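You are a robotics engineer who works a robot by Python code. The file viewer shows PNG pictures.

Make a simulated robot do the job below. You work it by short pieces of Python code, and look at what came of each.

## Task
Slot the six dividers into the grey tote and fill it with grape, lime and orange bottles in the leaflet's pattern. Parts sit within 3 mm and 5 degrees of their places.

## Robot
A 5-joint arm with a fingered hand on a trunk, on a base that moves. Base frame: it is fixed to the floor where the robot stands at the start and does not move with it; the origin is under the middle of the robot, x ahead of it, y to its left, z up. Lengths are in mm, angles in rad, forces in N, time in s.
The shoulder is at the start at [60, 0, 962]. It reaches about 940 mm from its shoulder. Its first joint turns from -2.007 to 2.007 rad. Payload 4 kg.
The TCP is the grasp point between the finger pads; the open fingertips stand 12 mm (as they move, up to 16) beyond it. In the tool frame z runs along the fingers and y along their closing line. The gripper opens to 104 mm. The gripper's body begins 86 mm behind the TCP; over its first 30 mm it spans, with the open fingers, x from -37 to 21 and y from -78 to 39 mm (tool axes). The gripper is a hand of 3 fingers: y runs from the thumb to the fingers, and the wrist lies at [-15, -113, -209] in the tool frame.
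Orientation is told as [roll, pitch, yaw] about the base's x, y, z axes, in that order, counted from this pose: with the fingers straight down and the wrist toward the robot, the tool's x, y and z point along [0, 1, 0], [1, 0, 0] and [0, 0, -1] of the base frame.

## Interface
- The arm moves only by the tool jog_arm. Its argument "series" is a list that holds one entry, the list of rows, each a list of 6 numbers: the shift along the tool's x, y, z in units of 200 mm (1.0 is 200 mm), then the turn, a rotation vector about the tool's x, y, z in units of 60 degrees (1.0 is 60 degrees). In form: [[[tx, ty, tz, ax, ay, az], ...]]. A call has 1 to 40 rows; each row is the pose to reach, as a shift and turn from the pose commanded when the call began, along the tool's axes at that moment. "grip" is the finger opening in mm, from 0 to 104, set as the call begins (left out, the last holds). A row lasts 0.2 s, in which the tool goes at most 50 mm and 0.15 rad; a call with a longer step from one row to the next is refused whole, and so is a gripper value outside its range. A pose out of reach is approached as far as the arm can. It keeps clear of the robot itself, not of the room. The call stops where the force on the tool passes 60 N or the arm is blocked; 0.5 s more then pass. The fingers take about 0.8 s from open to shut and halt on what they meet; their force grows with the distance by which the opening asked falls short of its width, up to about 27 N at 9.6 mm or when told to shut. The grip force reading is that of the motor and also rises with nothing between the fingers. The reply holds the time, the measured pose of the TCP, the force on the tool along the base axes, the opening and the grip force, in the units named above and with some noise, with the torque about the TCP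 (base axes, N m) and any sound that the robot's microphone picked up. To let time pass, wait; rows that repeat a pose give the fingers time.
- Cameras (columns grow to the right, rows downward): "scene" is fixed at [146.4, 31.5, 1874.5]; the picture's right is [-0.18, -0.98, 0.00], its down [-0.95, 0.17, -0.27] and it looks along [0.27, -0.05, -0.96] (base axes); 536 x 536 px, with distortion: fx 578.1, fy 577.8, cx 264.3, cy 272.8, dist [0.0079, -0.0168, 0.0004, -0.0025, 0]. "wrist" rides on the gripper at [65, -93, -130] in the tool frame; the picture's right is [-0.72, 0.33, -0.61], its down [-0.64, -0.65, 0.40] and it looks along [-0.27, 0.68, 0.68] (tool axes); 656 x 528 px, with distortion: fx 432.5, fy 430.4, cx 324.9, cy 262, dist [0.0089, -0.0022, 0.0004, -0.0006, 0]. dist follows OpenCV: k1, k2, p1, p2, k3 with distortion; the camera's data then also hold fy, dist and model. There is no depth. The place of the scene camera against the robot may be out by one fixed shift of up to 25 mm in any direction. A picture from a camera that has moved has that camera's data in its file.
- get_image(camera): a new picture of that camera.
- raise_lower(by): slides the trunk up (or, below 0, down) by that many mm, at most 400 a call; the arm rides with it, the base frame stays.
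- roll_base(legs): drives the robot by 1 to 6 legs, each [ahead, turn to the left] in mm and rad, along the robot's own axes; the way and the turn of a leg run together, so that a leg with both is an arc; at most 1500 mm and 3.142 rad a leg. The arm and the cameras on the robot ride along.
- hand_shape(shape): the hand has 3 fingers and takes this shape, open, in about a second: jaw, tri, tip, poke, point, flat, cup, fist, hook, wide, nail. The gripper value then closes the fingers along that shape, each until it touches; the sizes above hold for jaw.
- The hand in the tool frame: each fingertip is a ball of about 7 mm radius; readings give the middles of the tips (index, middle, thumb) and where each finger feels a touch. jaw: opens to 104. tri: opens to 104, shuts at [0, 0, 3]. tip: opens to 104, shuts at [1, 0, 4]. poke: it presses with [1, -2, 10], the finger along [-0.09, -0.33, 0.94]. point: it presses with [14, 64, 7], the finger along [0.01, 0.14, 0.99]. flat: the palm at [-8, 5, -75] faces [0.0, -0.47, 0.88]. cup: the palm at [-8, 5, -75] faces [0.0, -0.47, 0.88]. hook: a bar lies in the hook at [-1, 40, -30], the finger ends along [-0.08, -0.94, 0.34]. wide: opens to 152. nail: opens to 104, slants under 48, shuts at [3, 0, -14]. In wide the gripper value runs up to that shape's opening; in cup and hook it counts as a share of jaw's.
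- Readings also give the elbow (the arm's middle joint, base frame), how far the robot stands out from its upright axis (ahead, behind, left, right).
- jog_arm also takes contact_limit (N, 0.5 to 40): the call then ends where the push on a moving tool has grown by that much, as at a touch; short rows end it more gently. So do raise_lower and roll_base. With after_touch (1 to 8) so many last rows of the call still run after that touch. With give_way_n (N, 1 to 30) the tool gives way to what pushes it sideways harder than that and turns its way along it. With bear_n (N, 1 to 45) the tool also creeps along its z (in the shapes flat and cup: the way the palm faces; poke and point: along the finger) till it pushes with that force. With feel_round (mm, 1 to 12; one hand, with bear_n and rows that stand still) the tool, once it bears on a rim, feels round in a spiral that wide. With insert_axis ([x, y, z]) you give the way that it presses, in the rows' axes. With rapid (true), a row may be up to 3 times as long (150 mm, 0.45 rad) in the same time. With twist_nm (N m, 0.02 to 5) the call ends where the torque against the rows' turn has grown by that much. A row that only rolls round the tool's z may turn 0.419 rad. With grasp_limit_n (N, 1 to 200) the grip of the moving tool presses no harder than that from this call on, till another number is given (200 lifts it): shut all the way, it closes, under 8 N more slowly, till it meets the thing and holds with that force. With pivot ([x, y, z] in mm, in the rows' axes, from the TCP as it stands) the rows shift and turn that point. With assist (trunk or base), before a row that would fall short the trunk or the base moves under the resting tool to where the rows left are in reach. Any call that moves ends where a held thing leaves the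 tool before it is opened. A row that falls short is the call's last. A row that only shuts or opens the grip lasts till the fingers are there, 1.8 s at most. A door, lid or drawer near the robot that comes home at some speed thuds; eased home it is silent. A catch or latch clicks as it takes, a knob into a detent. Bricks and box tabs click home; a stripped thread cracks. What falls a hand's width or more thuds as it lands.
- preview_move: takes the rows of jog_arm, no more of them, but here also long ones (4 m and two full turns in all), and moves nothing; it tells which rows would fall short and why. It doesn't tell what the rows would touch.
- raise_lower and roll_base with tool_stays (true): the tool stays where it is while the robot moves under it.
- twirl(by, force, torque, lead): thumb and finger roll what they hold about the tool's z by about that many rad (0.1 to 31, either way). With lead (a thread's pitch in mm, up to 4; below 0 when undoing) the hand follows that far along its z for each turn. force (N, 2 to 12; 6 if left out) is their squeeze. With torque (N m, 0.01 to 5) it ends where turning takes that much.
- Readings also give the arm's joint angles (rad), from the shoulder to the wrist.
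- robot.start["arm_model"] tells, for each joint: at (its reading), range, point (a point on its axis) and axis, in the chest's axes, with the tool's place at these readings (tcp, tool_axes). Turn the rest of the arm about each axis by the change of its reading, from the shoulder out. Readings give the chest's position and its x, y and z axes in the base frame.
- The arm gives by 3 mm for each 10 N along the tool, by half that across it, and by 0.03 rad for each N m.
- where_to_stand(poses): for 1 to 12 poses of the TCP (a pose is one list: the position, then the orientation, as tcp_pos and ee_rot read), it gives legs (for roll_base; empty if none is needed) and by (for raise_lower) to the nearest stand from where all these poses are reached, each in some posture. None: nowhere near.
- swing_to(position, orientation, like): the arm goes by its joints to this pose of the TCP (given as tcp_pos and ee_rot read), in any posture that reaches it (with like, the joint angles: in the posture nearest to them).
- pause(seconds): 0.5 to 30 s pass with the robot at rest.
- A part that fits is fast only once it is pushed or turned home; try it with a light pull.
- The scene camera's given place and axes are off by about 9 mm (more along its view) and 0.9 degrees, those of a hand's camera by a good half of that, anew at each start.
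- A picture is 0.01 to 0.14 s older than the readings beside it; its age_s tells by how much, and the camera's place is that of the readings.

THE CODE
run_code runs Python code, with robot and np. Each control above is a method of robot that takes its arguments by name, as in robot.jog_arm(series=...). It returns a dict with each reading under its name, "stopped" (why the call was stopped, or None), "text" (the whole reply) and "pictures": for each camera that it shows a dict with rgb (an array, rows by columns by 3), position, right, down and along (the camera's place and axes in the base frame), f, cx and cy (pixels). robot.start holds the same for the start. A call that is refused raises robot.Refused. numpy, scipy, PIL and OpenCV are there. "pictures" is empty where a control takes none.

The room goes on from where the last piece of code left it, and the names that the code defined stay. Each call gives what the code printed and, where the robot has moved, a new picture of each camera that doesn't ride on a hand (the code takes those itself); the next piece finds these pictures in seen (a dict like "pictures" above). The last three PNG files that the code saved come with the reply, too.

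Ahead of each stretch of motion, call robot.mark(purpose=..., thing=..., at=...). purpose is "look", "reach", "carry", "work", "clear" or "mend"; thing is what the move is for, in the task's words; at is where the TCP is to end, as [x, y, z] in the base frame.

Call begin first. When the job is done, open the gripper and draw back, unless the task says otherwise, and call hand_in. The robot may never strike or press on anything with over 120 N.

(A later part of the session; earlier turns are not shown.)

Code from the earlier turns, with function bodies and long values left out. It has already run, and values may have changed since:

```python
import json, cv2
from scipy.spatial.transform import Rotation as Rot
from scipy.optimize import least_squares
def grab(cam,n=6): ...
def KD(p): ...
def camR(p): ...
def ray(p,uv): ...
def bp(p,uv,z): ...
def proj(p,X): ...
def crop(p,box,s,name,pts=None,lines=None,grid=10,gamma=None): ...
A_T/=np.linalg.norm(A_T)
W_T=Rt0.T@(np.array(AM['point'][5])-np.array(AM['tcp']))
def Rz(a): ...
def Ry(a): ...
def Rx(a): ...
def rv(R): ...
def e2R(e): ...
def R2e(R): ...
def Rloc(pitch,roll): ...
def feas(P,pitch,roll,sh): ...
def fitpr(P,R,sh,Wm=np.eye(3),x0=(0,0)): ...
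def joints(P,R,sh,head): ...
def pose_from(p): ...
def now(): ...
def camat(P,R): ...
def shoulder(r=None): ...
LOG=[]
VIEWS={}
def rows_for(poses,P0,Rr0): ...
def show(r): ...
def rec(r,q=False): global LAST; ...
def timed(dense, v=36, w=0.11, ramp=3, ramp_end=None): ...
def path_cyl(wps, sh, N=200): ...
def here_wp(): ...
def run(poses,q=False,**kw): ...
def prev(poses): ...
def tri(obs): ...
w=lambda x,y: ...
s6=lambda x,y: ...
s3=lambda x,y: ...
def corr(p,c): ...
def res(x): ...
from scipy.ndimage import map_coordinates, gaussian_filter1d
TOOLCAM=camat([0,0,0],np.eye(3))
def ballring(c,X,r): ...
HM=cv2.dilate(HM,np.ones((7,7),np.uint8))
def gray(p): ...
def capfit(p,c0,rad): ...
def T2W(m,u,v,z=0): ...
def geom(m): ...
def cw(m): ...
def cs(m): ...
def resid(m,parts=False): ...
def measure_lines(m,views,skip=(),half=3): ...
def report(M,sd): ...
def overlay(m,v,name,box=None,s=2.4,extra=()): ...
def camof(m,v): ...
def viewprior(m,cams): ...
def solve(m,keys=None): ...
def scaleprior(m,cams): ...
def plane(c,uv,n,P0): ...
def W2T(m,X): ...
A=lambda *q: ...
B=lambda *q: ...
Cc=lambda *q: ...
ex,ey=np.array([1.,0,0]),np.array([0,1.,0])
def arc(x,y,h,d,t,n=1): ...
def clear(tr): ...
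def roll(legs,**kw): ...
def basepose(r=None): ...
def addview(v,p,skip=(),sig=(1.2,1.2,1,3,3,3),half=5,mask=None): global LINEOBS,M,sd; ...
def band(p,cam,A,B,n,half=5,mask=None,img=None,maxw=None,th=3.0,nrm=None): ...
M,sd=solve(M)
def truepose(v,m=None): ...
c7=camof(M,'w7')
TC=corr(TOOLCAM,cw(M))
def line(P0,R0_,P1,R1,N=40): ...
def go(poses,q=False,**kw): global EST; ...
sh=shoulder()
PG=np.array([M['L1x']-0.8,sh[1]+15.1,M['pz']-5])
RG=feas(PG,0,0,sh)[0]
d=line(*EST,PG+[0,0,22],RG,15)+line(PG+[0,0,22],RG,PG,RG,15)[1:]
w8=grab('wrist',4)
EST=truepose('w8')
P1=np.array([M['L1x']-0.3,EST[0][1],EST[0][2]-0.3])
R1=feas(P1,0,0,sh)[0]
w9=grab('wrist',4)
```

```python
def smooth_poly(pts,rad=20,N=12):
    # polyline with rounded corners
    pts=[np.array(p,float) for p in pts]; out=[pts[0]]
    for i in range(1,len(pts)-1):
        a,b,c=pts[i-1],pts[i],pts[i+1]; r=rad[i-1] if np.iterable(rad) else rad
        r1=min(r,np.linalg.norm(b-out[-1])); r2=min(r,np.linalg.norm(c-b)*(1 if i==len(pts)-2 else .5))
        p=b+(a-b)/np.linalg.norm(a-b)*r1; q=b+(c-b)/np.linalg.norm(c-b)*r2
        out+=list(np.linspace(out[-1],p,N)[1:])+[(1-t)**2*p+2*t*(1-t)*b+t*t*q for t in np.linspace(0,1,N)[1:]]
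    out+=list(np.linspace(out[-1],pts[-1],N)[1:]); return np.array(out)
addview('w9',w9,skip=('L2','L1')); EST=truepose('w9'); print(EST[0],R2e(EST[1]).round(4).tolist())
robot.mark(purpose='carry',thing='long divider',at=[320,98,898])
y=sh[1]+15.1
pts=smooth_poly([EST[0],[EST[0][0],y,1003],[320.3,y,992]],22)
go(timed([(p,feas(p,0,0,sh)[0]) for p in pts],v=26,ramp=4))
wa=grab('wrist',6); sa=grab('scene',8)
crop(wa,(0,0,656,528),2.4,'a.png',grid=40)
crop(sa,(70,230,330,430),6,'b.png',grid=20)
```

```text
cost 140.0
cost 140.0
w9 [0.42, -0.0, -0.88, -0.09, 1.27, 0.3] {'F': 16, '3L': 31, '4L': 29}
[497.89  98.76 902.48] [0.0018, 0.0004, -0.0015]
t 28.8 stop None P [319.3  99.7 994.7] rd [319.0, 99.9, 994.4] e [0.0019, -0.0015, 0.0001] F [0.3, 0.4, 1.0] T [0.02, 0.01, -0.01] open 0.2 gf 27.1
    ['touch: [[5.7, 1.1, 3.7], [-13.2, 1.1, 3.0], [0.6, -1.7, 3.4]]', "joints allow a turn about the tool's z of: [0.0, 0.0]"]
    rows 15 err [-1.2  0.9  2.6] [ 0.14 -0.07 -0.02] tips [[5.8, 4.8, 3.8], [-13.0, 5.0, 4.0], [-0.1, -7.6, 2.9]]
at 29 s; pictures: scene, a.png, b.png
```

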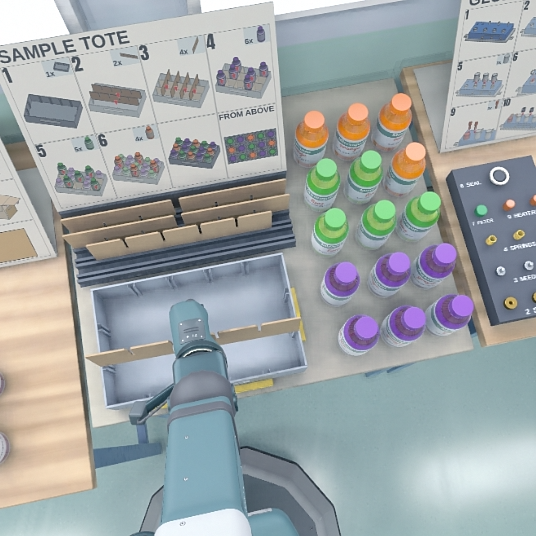

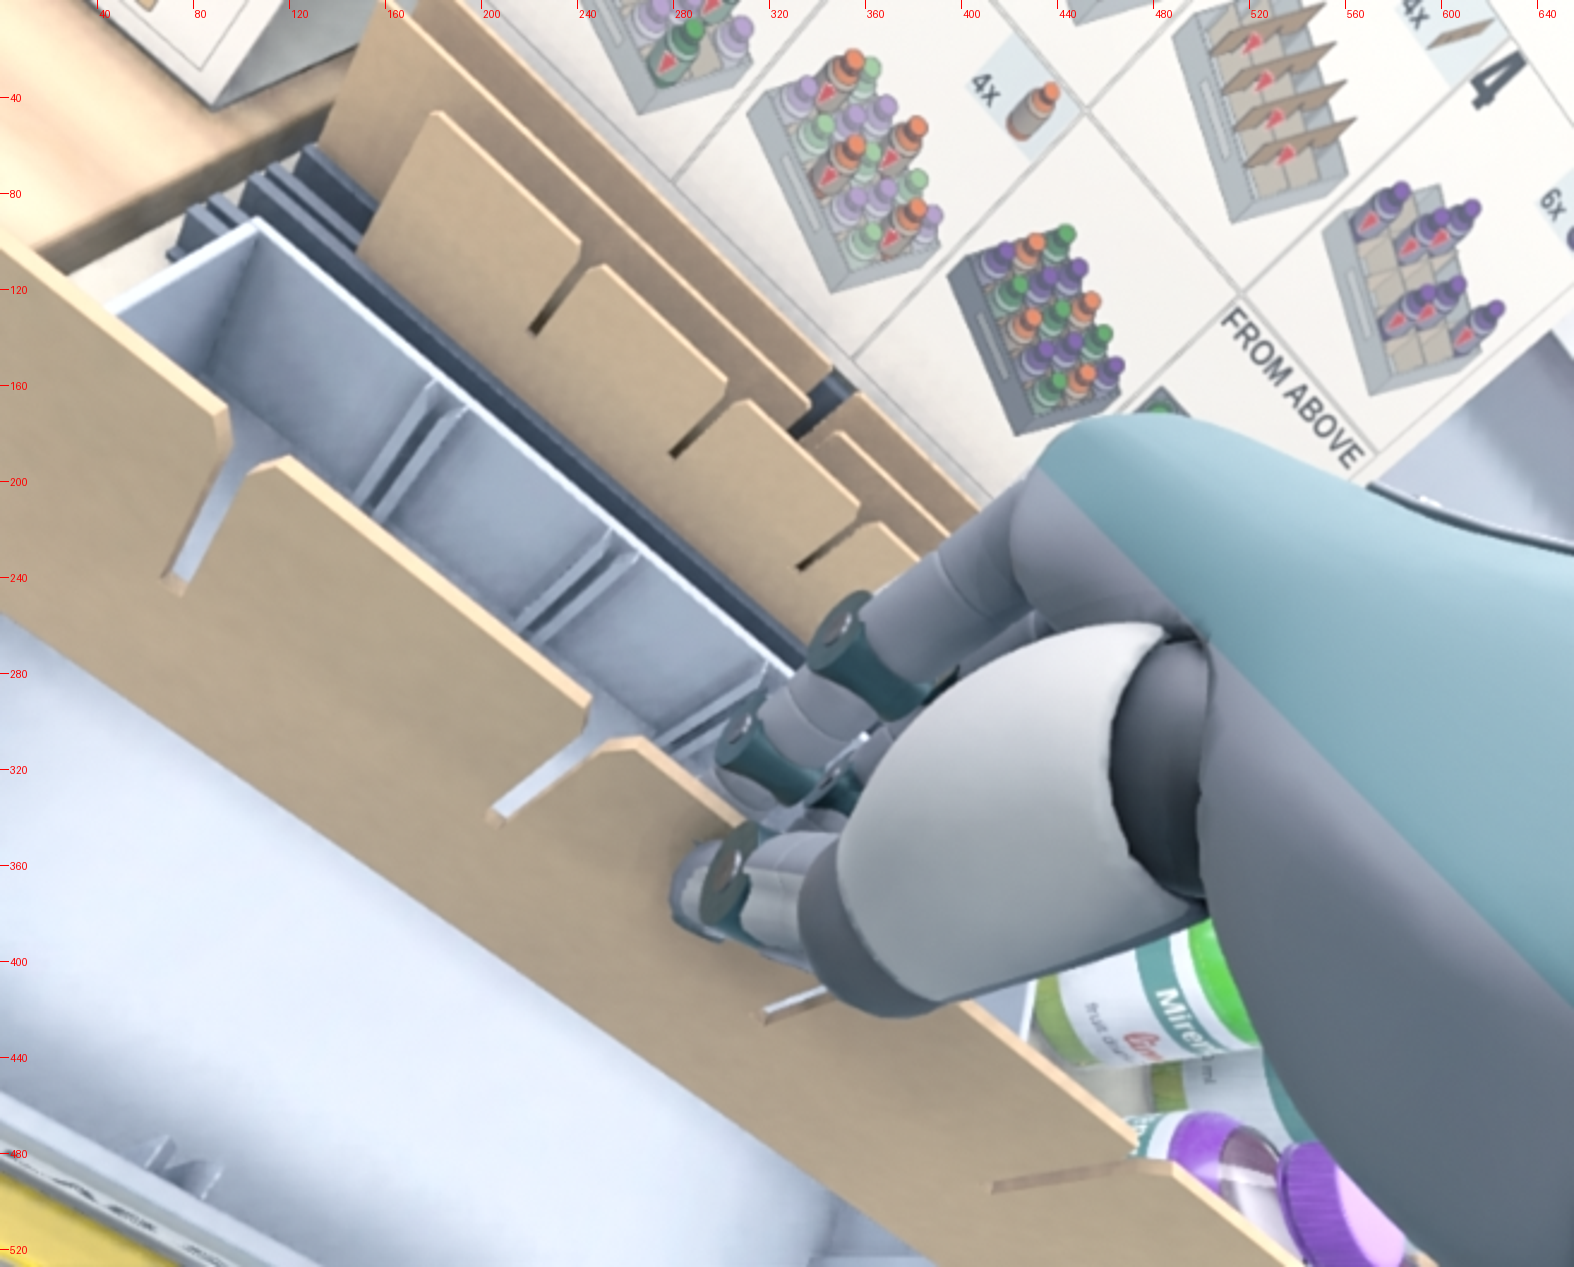

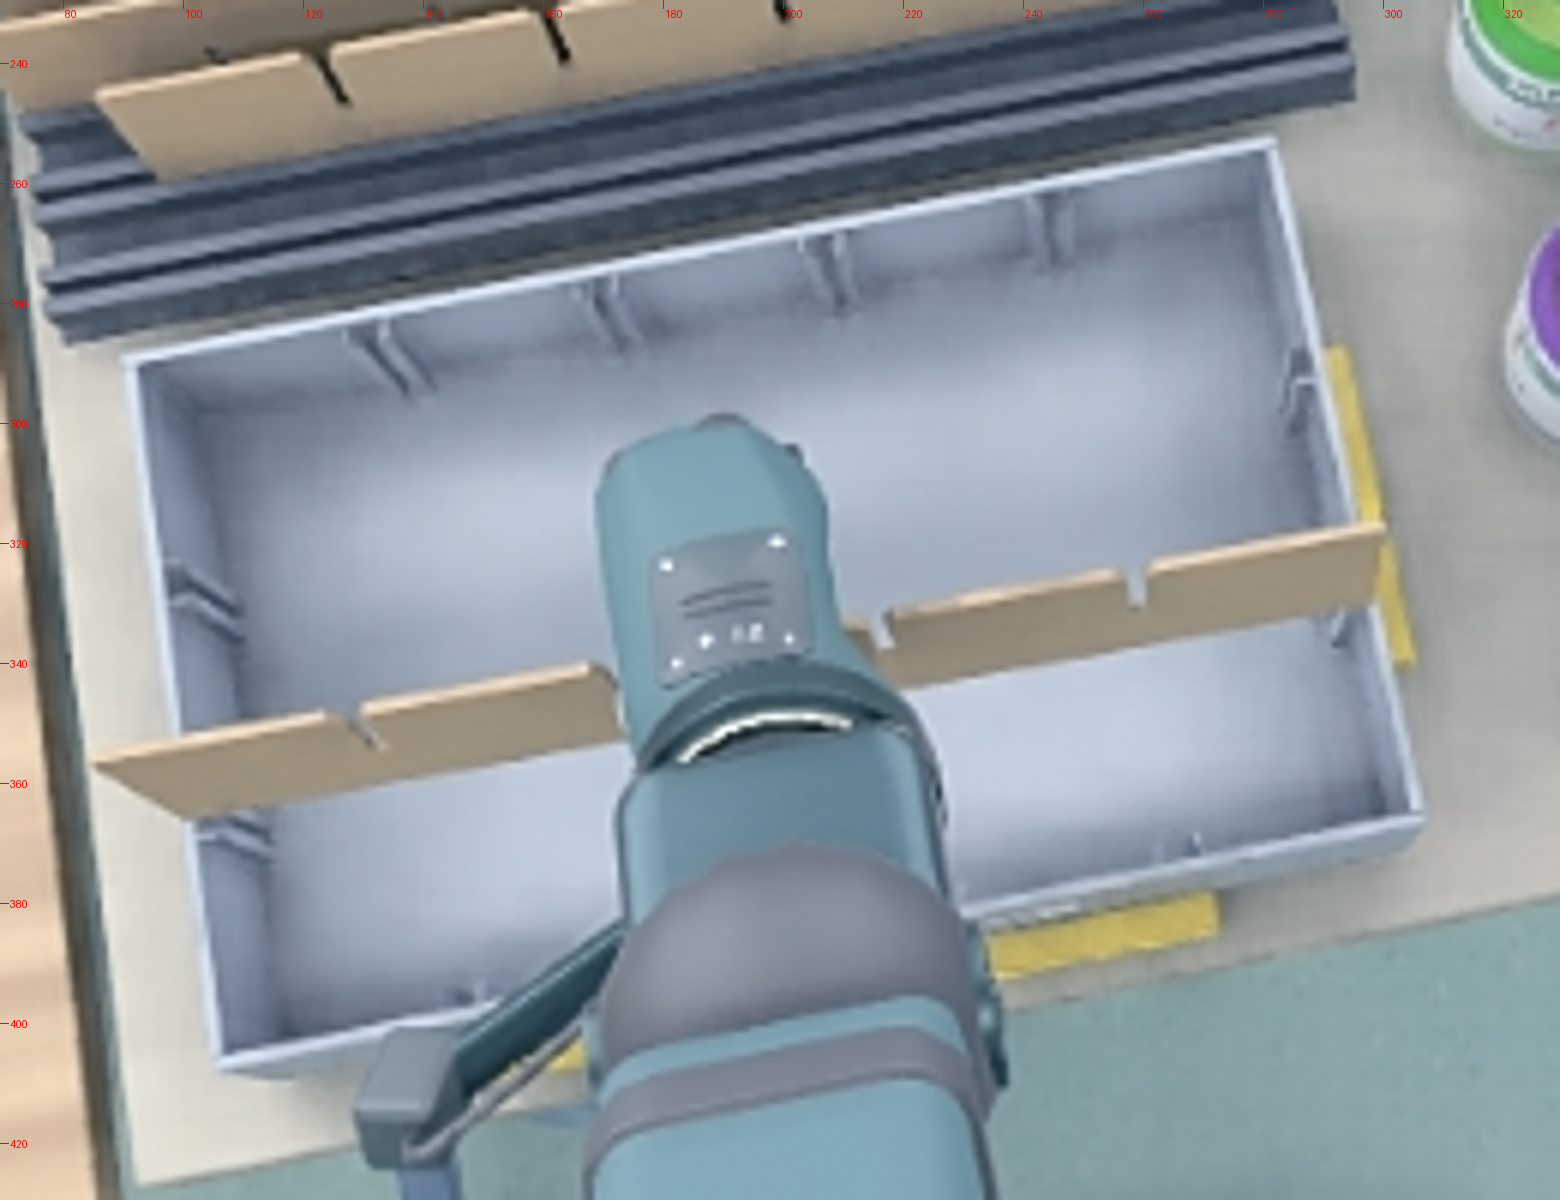

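```python
def chroma(p):
    if 'ch' not in p: a=p['rgb'].astype(float); p['ch']=a[...,0]-a[...,2]
    return p['ch']
DIM={'LL':331.,'SL':197.,'H':80.,'sd':40.,'sw':2.,'cw':5.,'ch':5.,'t':3.}
def poly(kind,D):
    L=D['LL' if kind=='L' else 'SL']/2; H=D['H']; pts=[]
    def slot(c,sg): return [(c-D['cw'],0),(c-D['sw'],-D['ch']),(c-D['sw'],-D['sd']),(c+D['sw'],-D['sd']),(c+D['sw'],-D['ch']),(c+D['cw'],0)]
    pts=[(-L,0)]
    for c in((-100.5,-33.5,33.5,100.5) if kind=='L' else(-33.5,33.5)): pts+=slot(c,1)
    pts+=[(L,0),(L,-H),(-L,-H)]; pts=np.array(pts)     # clockwise
    if kind=='S': pts=np.c_[pts[:,0],-H-pts[:,1]][::-1]
    return pts
# plate frame: x normal, y along, z up, origin middle of top edge
def plate_edges(kind,D,P,R,cam):
    pts=poly(kind,D); cl=R.T@(cam['position']-P); out=[]
    for i in range(len(pts)):
        a,b=pts[i],pts[(i+1)%len(pts)]; d=b-a; m=np.array([-d[1],d[0]])/np.linalg.norm(d)
        vis=(cl[1:]-(a+b)/2)@m>0; s=np.sign(cl[0])*(-1 if vis else 1)
        out.append((i,s,m))
    return out
def edge3(kind,D,P,R,i,s):
    pts=poly(kind,D); a,b=pts[i],pts[(i+1)%len(pts)]
    return P+R@np.r_[s*D['t']/2,a],P+R@np.r_[s*D['t']/2,b]
def plate_obs(kind,D,P,R,p,cam,half=4,mask=None,step=5):
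    G=chroma(p); Y=gray(p); H,W=G.shape; obs=[]
    for i,s,m in plate_edges(kind,D,P,R,cam):
        A,B=edge3(kind,D,P,R,i,s); l=np.linalg.norm(B-A); q=[]; sc=p['f']/np.linalg.norm((A+B)/2-cam['position'])
        if l<8 and sc<1.5: continue
        if l<50 and l>30 and sc<1: continue
        mg=min(l/2,3/sc+1)
        for t in np.linspace(mg,l-mg,max(1,int(l/step)))/l:
            X=A+(B-A)*t
            if ((X-cam['position'])@cam['along'])<30: continue
            c=proj(cam,X)[0]
            if not(6<c[0]<W-7 and 6<c[1]<H-7): continue
            if mask is not None and mask[int(c[1]),int(c[0])]: continue
            d=proj(cam,X+(B-A)*1e-3)[0]-c; d/=np.linalg.norm(d); nn=np.array([-d[1],d[0]])
            if (proj(cam,X+R@np.r_[0,m]*.1)[0]-c)@nn<0: nn=-nn
            ss=np.arange(-half-3,half+3.01,.125); pr=0
            for k in(-1,0,1):
                z=c+np.outer(ss,nn)+k*d; pr=pr+map_coordinates(G,[z[:,1],z[:,0]],order=1,mode='nearest')/3
            pr=gaussian_filter1d(pr,4); gr=np.where(np.abs(ss)<=half,-np.gradient(pr,ss),-9); j=np.argmax(gr)
            if gr[j]<7 or abs(ss[j])>=half-.1 or pr[max(j-16,0)]<12: continue
            q.append(c+nn*ss[j])
        if q: obs.append((i,s,np.array(q)))
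    return obs
def lineres(c,A,B,q):
    nn=np.cross(A-c['position'],B-c['position']); return ray(c,q)@nn/np.linalg.norm(nn)*c['f']
def rob(v): return np.sign(v)*np.sqrt(2*.49*(np.sqrt(1+v*v/.49)-1))
def fit_plate(kind,P,R,views,dims=(),halves=(7,3,2),sig=(3,3,3,.06,.06,.06),verbose=True):
    global DIM
    D=dict(DIM); x=np.r_[np.zeros(6),[D[k] for k in dims]]
    def un(x): return P+x[:3],Rot.from_rotvec(x[3:6]).as_matrix()@R,{**D,**dict(zip(dims,x[6:]))}
    for h in halves:
        p_,r_,d_=un(x); O=[plate_obs(kind,d_,p_,r_,p,c,half=h if m is not None else min(h,3),mask=m) for p,c,m in views]
        def f(x):
            p_,r_,d_=un(x); out=[x[:6]/sig,(x[6:]-[D[k] for k in dims])/3]
            for (p,c,m),ob in zip(views,O):
                for i,s,q in ob: out.append(rob(lineres(c,*edge3(kind,d_,p_,r_,i,s),q)/.3)*min(1,np.sqrt(8/len(q))))
            return np.concatenate(out)
        r=least_squares(f,x,x_scale=np.r_[1,1,1,.01,.01,.01,np.ones(len(dims))]); x=r.x
    p_,r_,d_=un(x); s=np.sqrt(np.diag(np.linalg.pinv(r.jac.T@r.jac)))
    if verbose: print('plate',p_.round(2),'sd',s.round(3).tolist(),'n',[sum(len(o[2]) for o in ob) for ob in O],'cost',round(r.cost,1),{k:round(d_[k],2) for k in dims})
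    return p_,r_,d_,O
def draw_plate(kind,D,P,R,p,c,ob,name,box=None,s=2.4,extra=()):
    ls=[proj(c,np.linspace(*edge3(kind,D,P,R,i,sg),6)) for i,sg,m in plate_edges(kind,D,P,R,c)]+[proj(c,e) for e in extra]
    H,W=p['rgb'].shape[:2]
    crop(p,box or(0,0,W,H),s,name,lines=[l for l in ls if np.abs(l).max()<5000],pts=np.concatenate([o[2] for o in ob]) if ob else None,grid=40)
HM0=np.zeros((528,656),np.uint8)
cv2.fillPoly(HM0,[(np.array([(1574,545),(1370,475),(1250,420),(1160,405),(1080,410),(1030,460),(870,585),(835,590),(800,660),(735,700),(705,760),(735,820),(680,845),(660,900),(700,950),(800,990),(880,1030),(960,1010),(1205,930),(1260,1080),(1440,1267),(1574,1267)])/2.4).astype(np.int32)],1); HM0=cv2.dilate(HM0,np.ones((7,7),np.uint8))
HM16=HM; HM=HM0
def ribs(m):
    o=[]
    for v in(-100.5,-33.5,33.5,100.5):
        for su in(-1,1):
            for dv in(-5.9,5.9): o.append((T2W(m,su*93.7,v+dv),T2W(m,su*98.3,v+dv)))
    for u in(-33.5,33.5):
        for sv in(-1,1):
            for du in(-5.9,5.9): o.append((T2W(m,u+du,sv*160.5),T2W(m,u+du,sv*165.3)))
    return o
addview('wa',wa,skip=('L1','L2'),half=4)
Pt,Rt=truepose('wa'); print(Pt,R2e(Rt).round(4).tolist())
P9,R9=truepose('w9'); Pp=np.array([P9[0]-.3,M['L1y'],M['pz']])
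Pp=Pt+Rt@R9.T@(Pp-P9); Rp=Rt@R9.T; print(Pp)
ca=camof(M,'wa'); cS=camof(M,'s0')
Pp2,Rp2,D2,O=fit_plate('L',Pp,Rp,[(wa,ca,HM0),(sa,cS,None)],dims=('LL','H','sd','sw','cw','ch'))
print(np.degrees(rv(Rp2)))
draw_plate('L',D2,Pp2,Rp2,wa,ca,O[0],'a.png',extra=ribs(M)); draw_plate('L',D2,Pp2,Rp2,sa,cS,O[1],'b.png',(70,230,330,430),6,extra=ribs(M))
```

```text
cost 142.4
cost 142.5
wa [0.2, 0.47, -0.83, 1.25, 3.64, -0.66] {'F': 24, 'N': 6, 'Lf': 11, 'Rt': 4, '3L': 39, '3R': 11, '4L': 37, '4R': 13}
[319.48 100.21 993.89] [0.0032, 0.0021, -0.0005]
[319.19 100.07 997.44]
plate [320.26  98.44 998.64] sd [0.08, 0.045, 0.119, 0.001, 0.003, 0.001, 0.644, 0.611, 3.0, 0.029, 0.234, 0.59] n [118, 114] cost 40.2 {'LL': np.float64(336.15), 'H': np.float64(85.62), 'sd': np.float64(40.0), 'sw': np.float64(2.28), 'cw': np.float64(5.14), 'ch': np.float64(6.42)}
[-0.95  3.38 -1.22]
at 29 s; pictures: a.png, b.png
```

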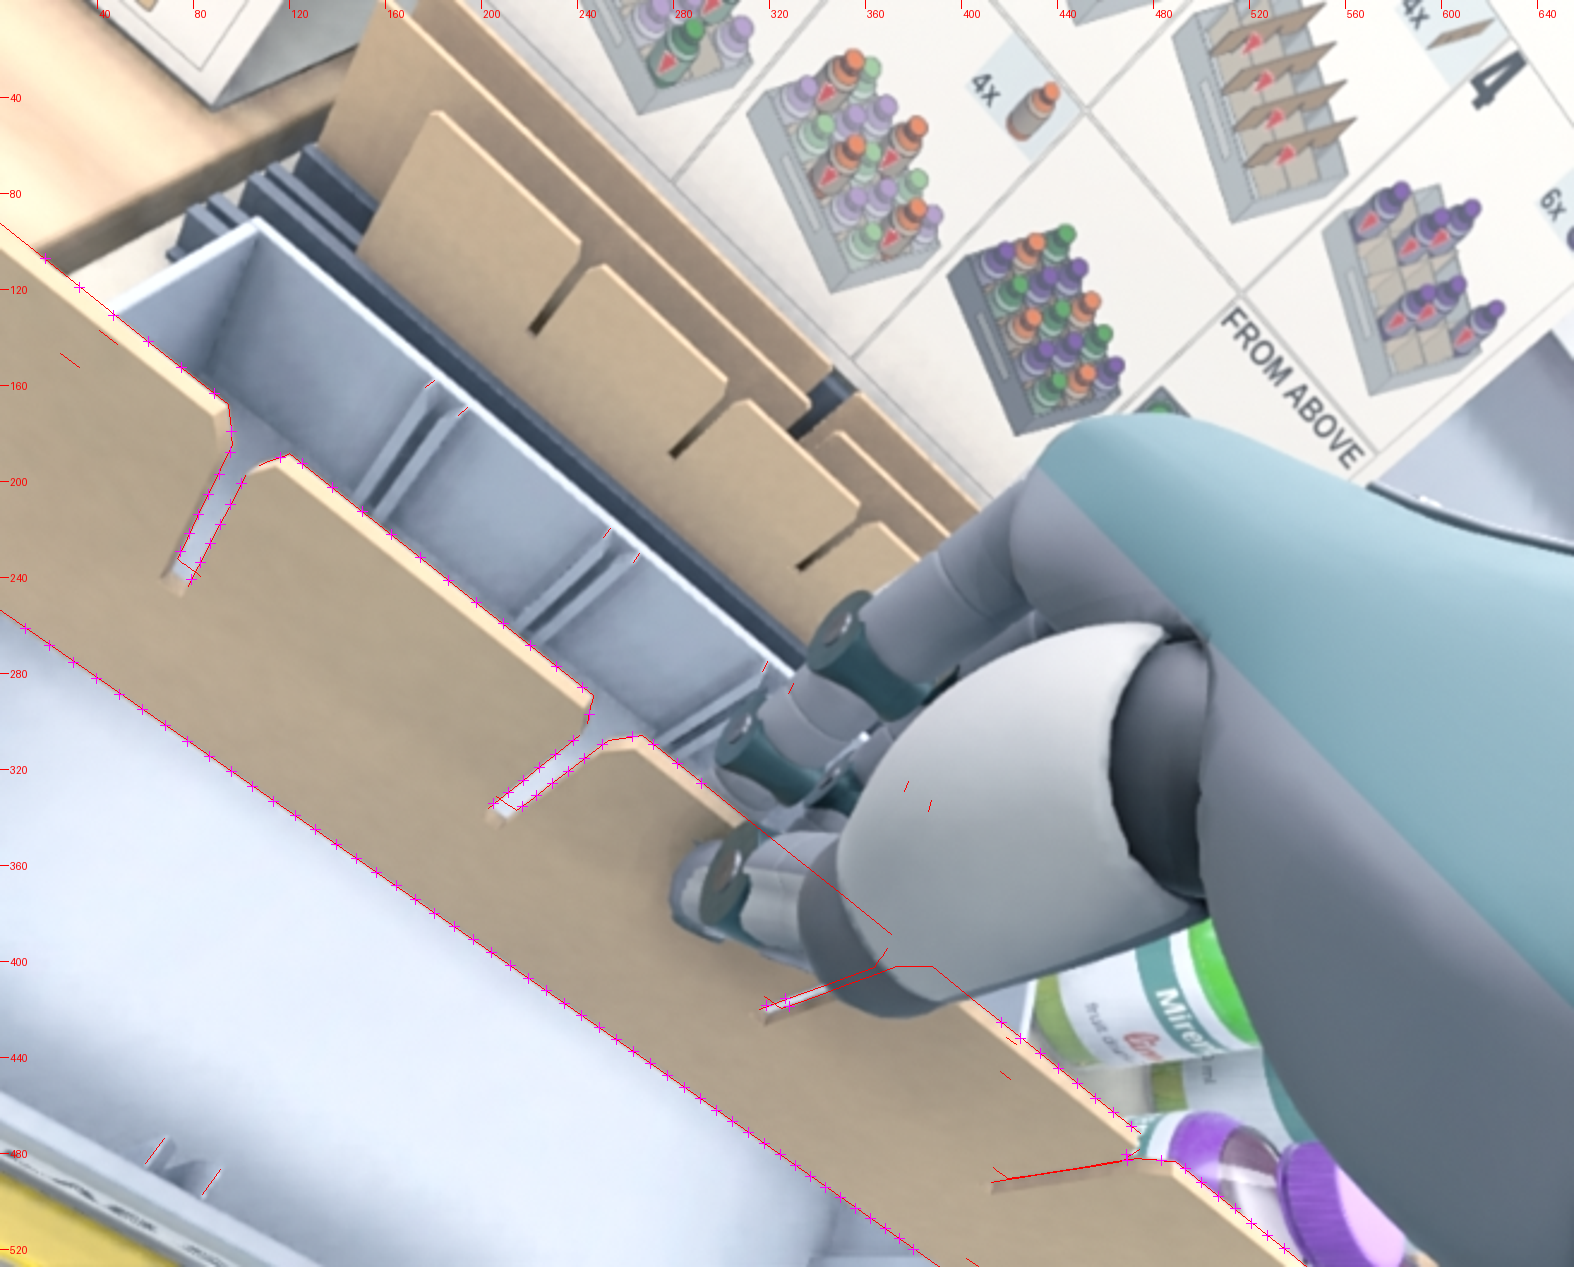

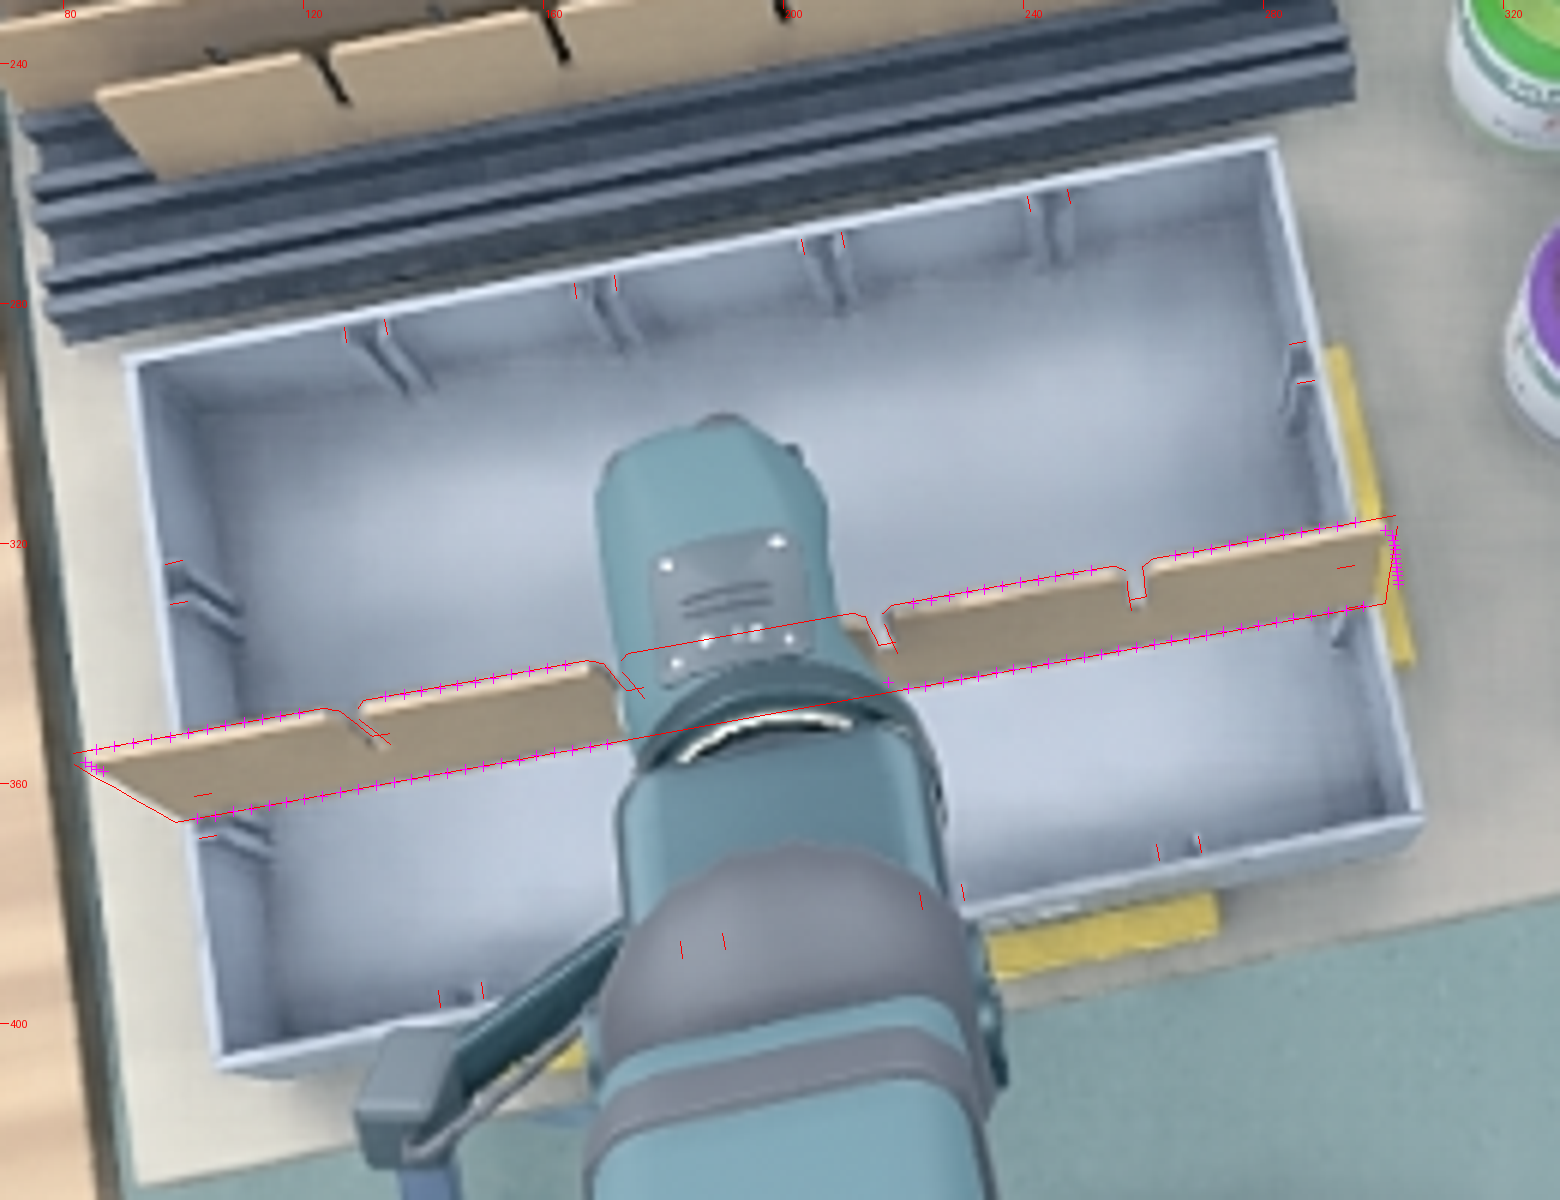

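```python
DIM.update(LL=329.,SL=195.,H=85.,sd=42.7,sw=2.25,cw=5.2,ch=6.)
_po=plate_obs
def plate_obs(kind,D,P,R,p,cam,half=4,mask=None,step=5):
    ob=_po(kind,D,P,R,p,cam,half,mask,step)
    if mask is None:
        pts=poly(kind,D); ob=[o for o in ob if abs(pts[o[0]][1]-pts[(o[0]+1)%len(pts)][1])<1]
    return ob
Pp2,Rp2,D2,O=fit_plate('L',Pp2,Rp2,[(wa,ca,HM0),(sa,cS,None)],dims=('H',),halves=(2,2)); print(np.degrees(rv(Rp2)))
Pp2,Rp2,D2,O=fit_plate('L',Pp2,Rp2,[(wa,ca,HM0),(sa,cS,None)],halves=(2,)); print(np.degrees(rv(Rp2)))
HOLD=(Rt.T@(Pp2-Pt),Rt.T@Rp2); print(HOLD[0])
def tool_for(Pp,Rp,hold): R=Rp@hold[1].T; return Pp-R@hold[0],R
def plane_line(P,R):
    wv=P+R@W_T; a=R@A_T; return wv[:2],a[:2]/np.linalg.norm(a[:2])
def lateral_miss(P,R,sh):
    wv,a=plane_line(P,R); d=sh[:2]-wv; return a[0]*d[1]-a[1]*d[0]   # + : shoulder is left of the needed plane
def slotpose(kind,c,top):
    return (T2W(M,c,0)*[1,1,0]+[0,0,top],Rz(M['tyaw'])) if kind=='L' else (T2W(M,0,c)*[1,1,0]+[0,0,top],Rz(M['tyaw']-np.pi/2))
Pd,Rd=tool_for(*slotpose('L',-33.5,M['tz']+85+5),HOLD)
print(Pd,np.degrees(R2e(Rd)),'miss',lateral_miss(Pd,Rd,shoulder()))
```

```text
plate [320.28  98.44 998.6 ] sd [0.079, 0.041, 0.117, 0.001, 0.003, 0.001, 0.555] n [120, 92] cost 18.6 {'H': np.float64(84.91)}
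[-0.95  3.61 -1.21]
plate [320.27  98.44 998.6 ] sd [0.064, 0.041, 0.098, 0.001, 0.001, 0.001] n [120, 92] cost 18.4 {}
[-0.95  3.58 -1.21]
[-1.76  0.78 -4.72]
[319.77 100.06 977.68] [ 1.1  -3.47  1.2 ] miss 20.38077336709627
at 29 s; pictures: none, as the robot has not moved
```

```python
def meas_pose():
    r,P,R=LOG[-1]; return (P+r['tcp_pos'])/2,Rot.from_matrix([R,e2R(r['ee_rot'])]).mean().as_matrix()
def best_tool(kind,Pp,Rp,hold,sh,wts=(1,.35,1)):
    # feasible tool pose that puts the middle of the plate's lower edge exactly; weights: (in-plane tilt, lean, yaw)
    low=np.array([0,0,-DIM['H']]); Pl=Pp+Rp@low; hl=hold[0]+hold[1]@low
    P,R=tool_for(Pp,Rp,hold); x=np.array(here_wp()[1:])
    Wm=np.diag(wts)@Rp.T
    for _ in range(3):
        x,e=fitpr(P,R,sh,Wm,x); Rf=feas(P,*x,sh)[0]; P=Pl-Rf@hl
    return P,feas(P,*x,sh)[0],x,np.degrees(Rp.T@e)
def fpath(P0,R0_,P1,R1,sh,N=30,via=None,rad=20):
    x0,_=fitpr(P0,R0_,sh,x0=here_wp()[1:]); x1,_=fitpr(P1,R1,sh,x0=x0)
    pts=np.linspace(P0,P1,N) if via is None else smooth_poly([P0]+list(via)+[P1],rad)
    s=np.r_[0,np.cumsum(np.linalg.norm(np.diff(pts,axis=0),axis=1))]; s=s/max(s[-1],1e-9)
    return [(p,feas(p,*(x0+(x1-x0)*t),sh)[0]) for p,t in zip(pts,s)]
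roll([[20.4,0]]); EST=meas_pose(); sh=shoulder()
Pd,Rd,x,e=best_tool('L',*slotpose('L',-33.5,M['tz']+85+5),HOLD,sh); print(Pd,x,e)
go(timed(fpath(*EST,Pd,Rd,sh),v=10,w=.03,ramp=1))
NV=[0]
def look_hold(kind,skip,draw=True,guess=None):
    global EST,HOLD,PLATE
    NV[0]+=1; v='wh%d'%NV[0]; wv=grab('wrist',5); sv=grab('scene',6)
    addview(v,wv,skip=skip,half=4); EST=truepose(v); c=camof(M,v)
    Pg,Rg=EST[0]+EST[1]@HOLD[0],EST[1]@HOLD[1]
    Pp,Rp,_,O=fit_plate(kind,Pg,Rg,[(wv,c,HM0),(sv,camof(M,'s0'),None)],halves=guess or(4,2))
    HOLD=(EST[1].T@(Pp-EST[0]),EST[1].T@Rp); PLATE=(Pp,Rp); L=DIM['LL' if kind=='L' else 'SL']/2
    print('  tool',EST[0].round(1),'hold',HOLD[0].round(2),'lower corners in tote',[W2T(M,Pp+Rp@[0,s*L,-85]).round(2).tolist() for s in(1,-1)],'top',W2T(M,Pp).round(2))
    if draw:
        draw_plate(kind,DIM,Pp,Rp,wv,c,O[0],'a.png',s=2,extra=ribs(M)); draw_plate(kind,DIM,Pp,Rp,sv,camof(M,'s0'),O[1],'b.png',(70,230,330,430),5,extra=ribs(M))
    return v
look_hold('L',('L1','L2'))
```

```text
t 30.1 stop None P [320.6  79.8 994.4] rd [320.0, 79.8, 993.7] e [0.0014, -0.001, -0.0022] F [-0.1, -0.3, 0.1] T [0.01, -0.03, 0.0] open 0.2 gf 27.1
    ['touch: [[5.1, 1.3, 3.4], [-13.5, 1.0, 2.8], [0.4, -2.1, 3.4]]']
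   base [-144.4, 123.5, -1.562] [-141.6, 119.7, -1.561] [286.0, 286.0, 512.0, 326.0] shoulder [-143.9   63.5 1161.5]
[319.77 100.08 977.68] [-0.06  0.03] [-0.01 -0.   -0.01]
t 31.1 stop None P [319.6 100.2 979.3] rd [318.4, 99.4, 978.3] e [0.0174, -0.057, 0.0209] F [-0.8, -0.8, -0.3] T [0.01, -0.02, 0.0] open 0.2 gf 27.2
    ['touch: [[6.0, 0.7, 4.0], [-14.6, -0.5, 2.7], [-0.9, -2.4, 3.5]]', "joints allow a turn about the tool's z of: [0.0, 0.0]"]
    rows 4 err [-0.8 -0.3  1.1] [-0.04  0.23  0.04] tips [[5.8, 4.8, 3.8], [-14.1, 4.9, 2.2], [-0.7, -7.2, 2.9]]
cost 150.6
cost 147.3
wh1 [-1.1, -0.39, -1.67, 0.28, 4.9, 0.2] {'F': 23, 'N': 6, 'Lf': 11, 'Rt': 6, '3L': 40, '3R': 9, '4L': 38, '4R': 10}
plate [318.93  97.6  982.36] sd [0.076, 0.043, 0.103, 0.001, 0.001, 0.001] n [118, 95] cost 23.0 {}
  tool [318.5  99.8 977.6] hold [-2.11  0.64 -4.72] lower corners in tote [[-33.82, 163.27, 3.78], [-37.75, -165.7, 6.13]] top [-34.88  -0.62  89.95]
at 31 s; pictures: scene, a.png, b.png
```

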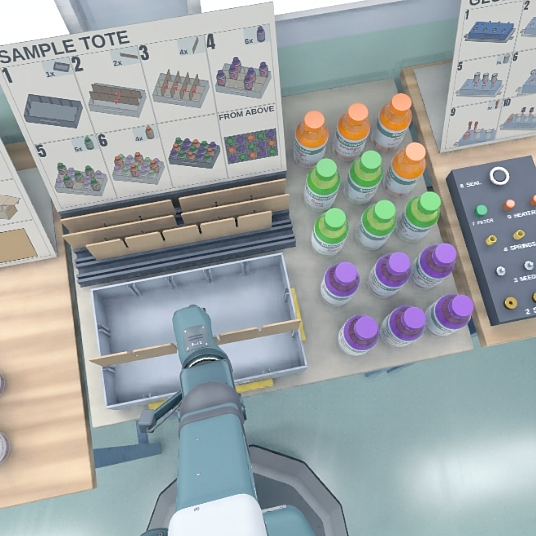

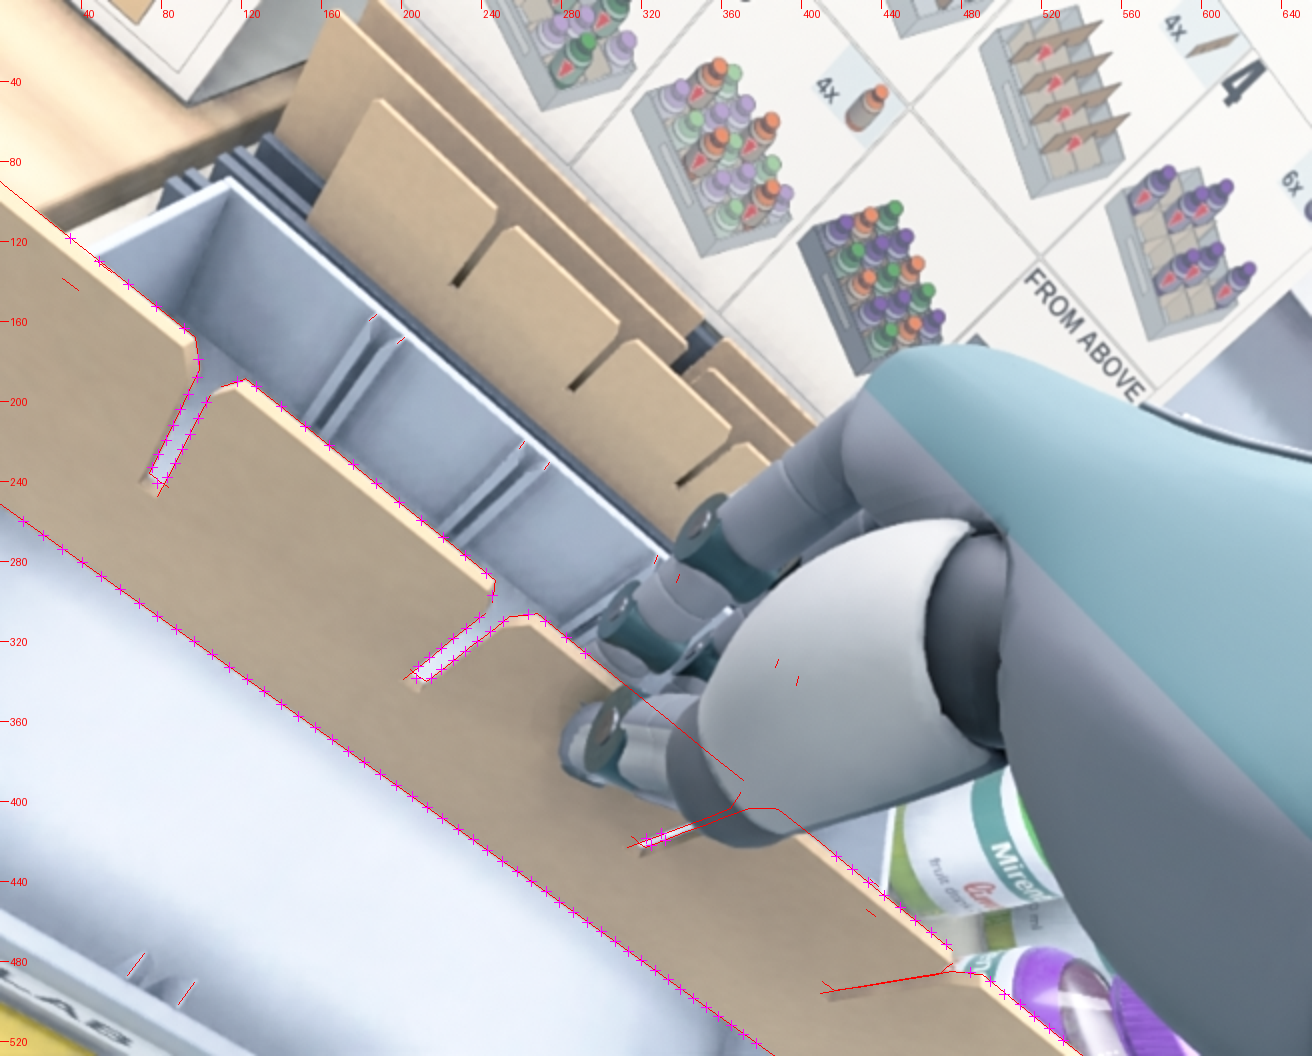

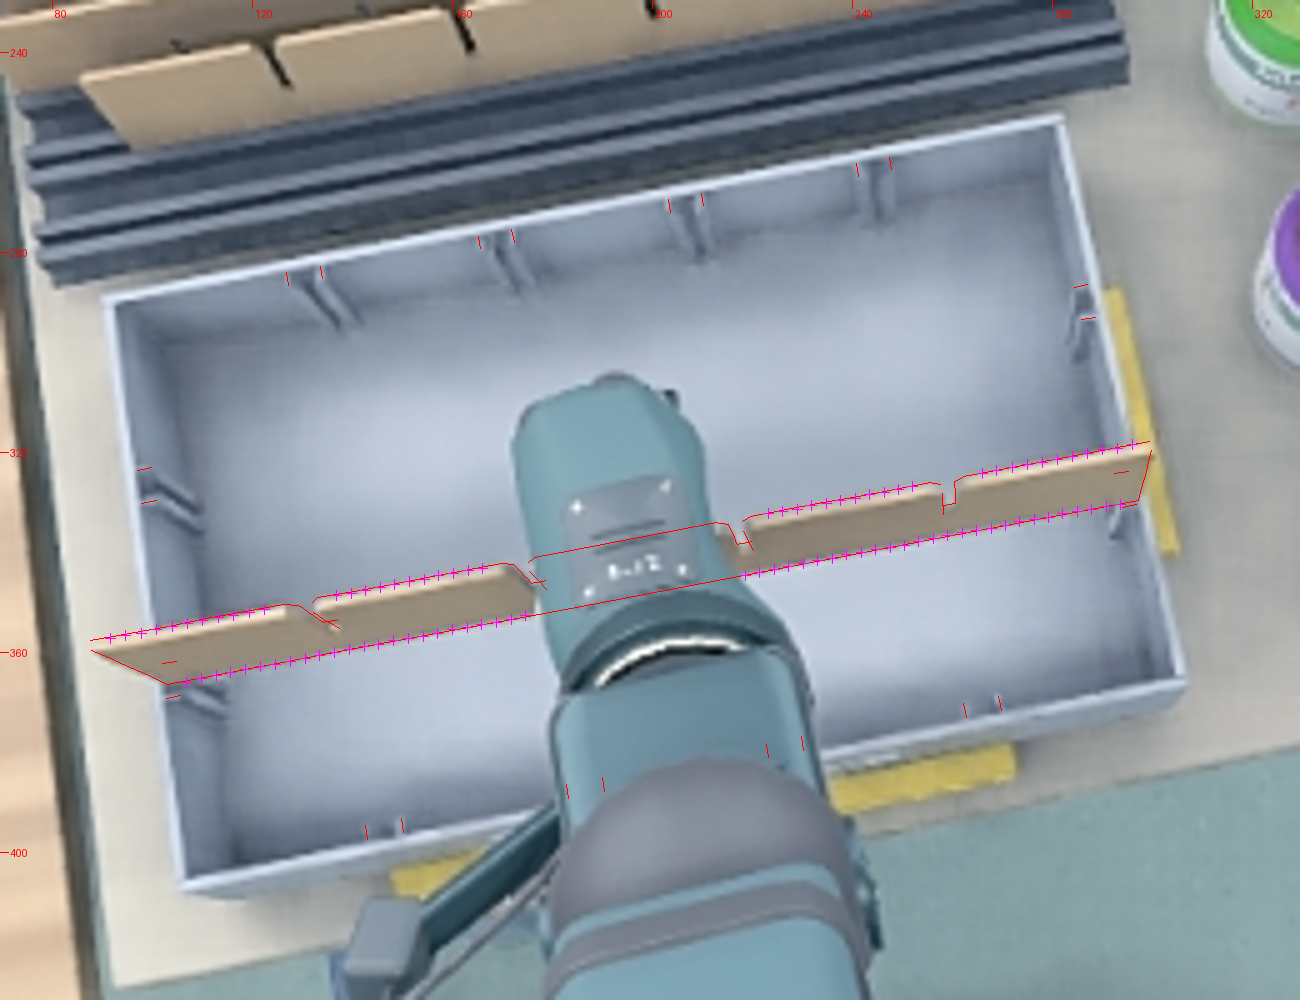

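```python
P1,R1,x,e=best_tool('L',*slotpose('L',-33.5,M['tz']+85+4),HOLD,sh); print(P1,x,e)
P2=P1+[0,0,-78]
ps=[(P1,R1)]+timed(line(P1,R1,P2,R1),v=5,ramp=1,ramp_end=0)
r=go(ps,contact_limit=9)
v=look_hold('L',('L1','L2'))
```

```text
[319.66 101.11 976.69] [-0.07  0.02] [-0.48 -0.18 -0.37]
t 35.4 stop stopped in row 18: the force on the tool changed by as much as was asked; the commanded pose now lies on the row's line, as far along as the tool got P [322.1 101.  904.2] rd [321.8, 100.6, 904.0] e [0.0159, -0.0741, 0.0233] F [-1.2, 0.8, 2.8] T [-0.06, -0.02, -0.04] open 0.2 gf 27.0
    ['touch: [[6.3, 0.6, 3.8], [-10.0, 0.9, 3.2], [-0.5, -2.4, 3.0]]', "joints allow a turn about the tool's z of: [0.0, 0.0]", "stopped in row 18: the force on the tool changed by as much as was asked; the commanded pose now lies on the row's line, as far along as the tool got"]
    rows 18 err [ 2.3 -0.3  5.4] [ 0.05 -0.47 -0.2 ] tips [[5.8, 4.8, 3.8], [-10.0, 4.8, 3.6], [-0.7, -5.8, 2.6]]
cost 152.2
cost 154.7
wh2 [-1.76, -0.41, -0.68, 2.16, 4.39, -0.22] {'F': 22, 'N': 7, 'Lf': 15, 'Rt': 6, '3L': 24, '3R': 8, '4L': 23, '4R': 11}
plate [321.63  98.88 907.9 ] sd [0.065, 0.041, 0.085, 0.001, 0.001, 0.001] n [119, 90] cost 19.5 {}
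  tool [320.4 100.6 903.5] hold [-1.63  1.51 -4.36] lower corners in tote [[-34.3, 165.27, -69.26], [-34.34, -163.73, -69.7]] top [-32.18   0.66  15.49]
at 35 s; pictures: scene, a.png, b.png
```

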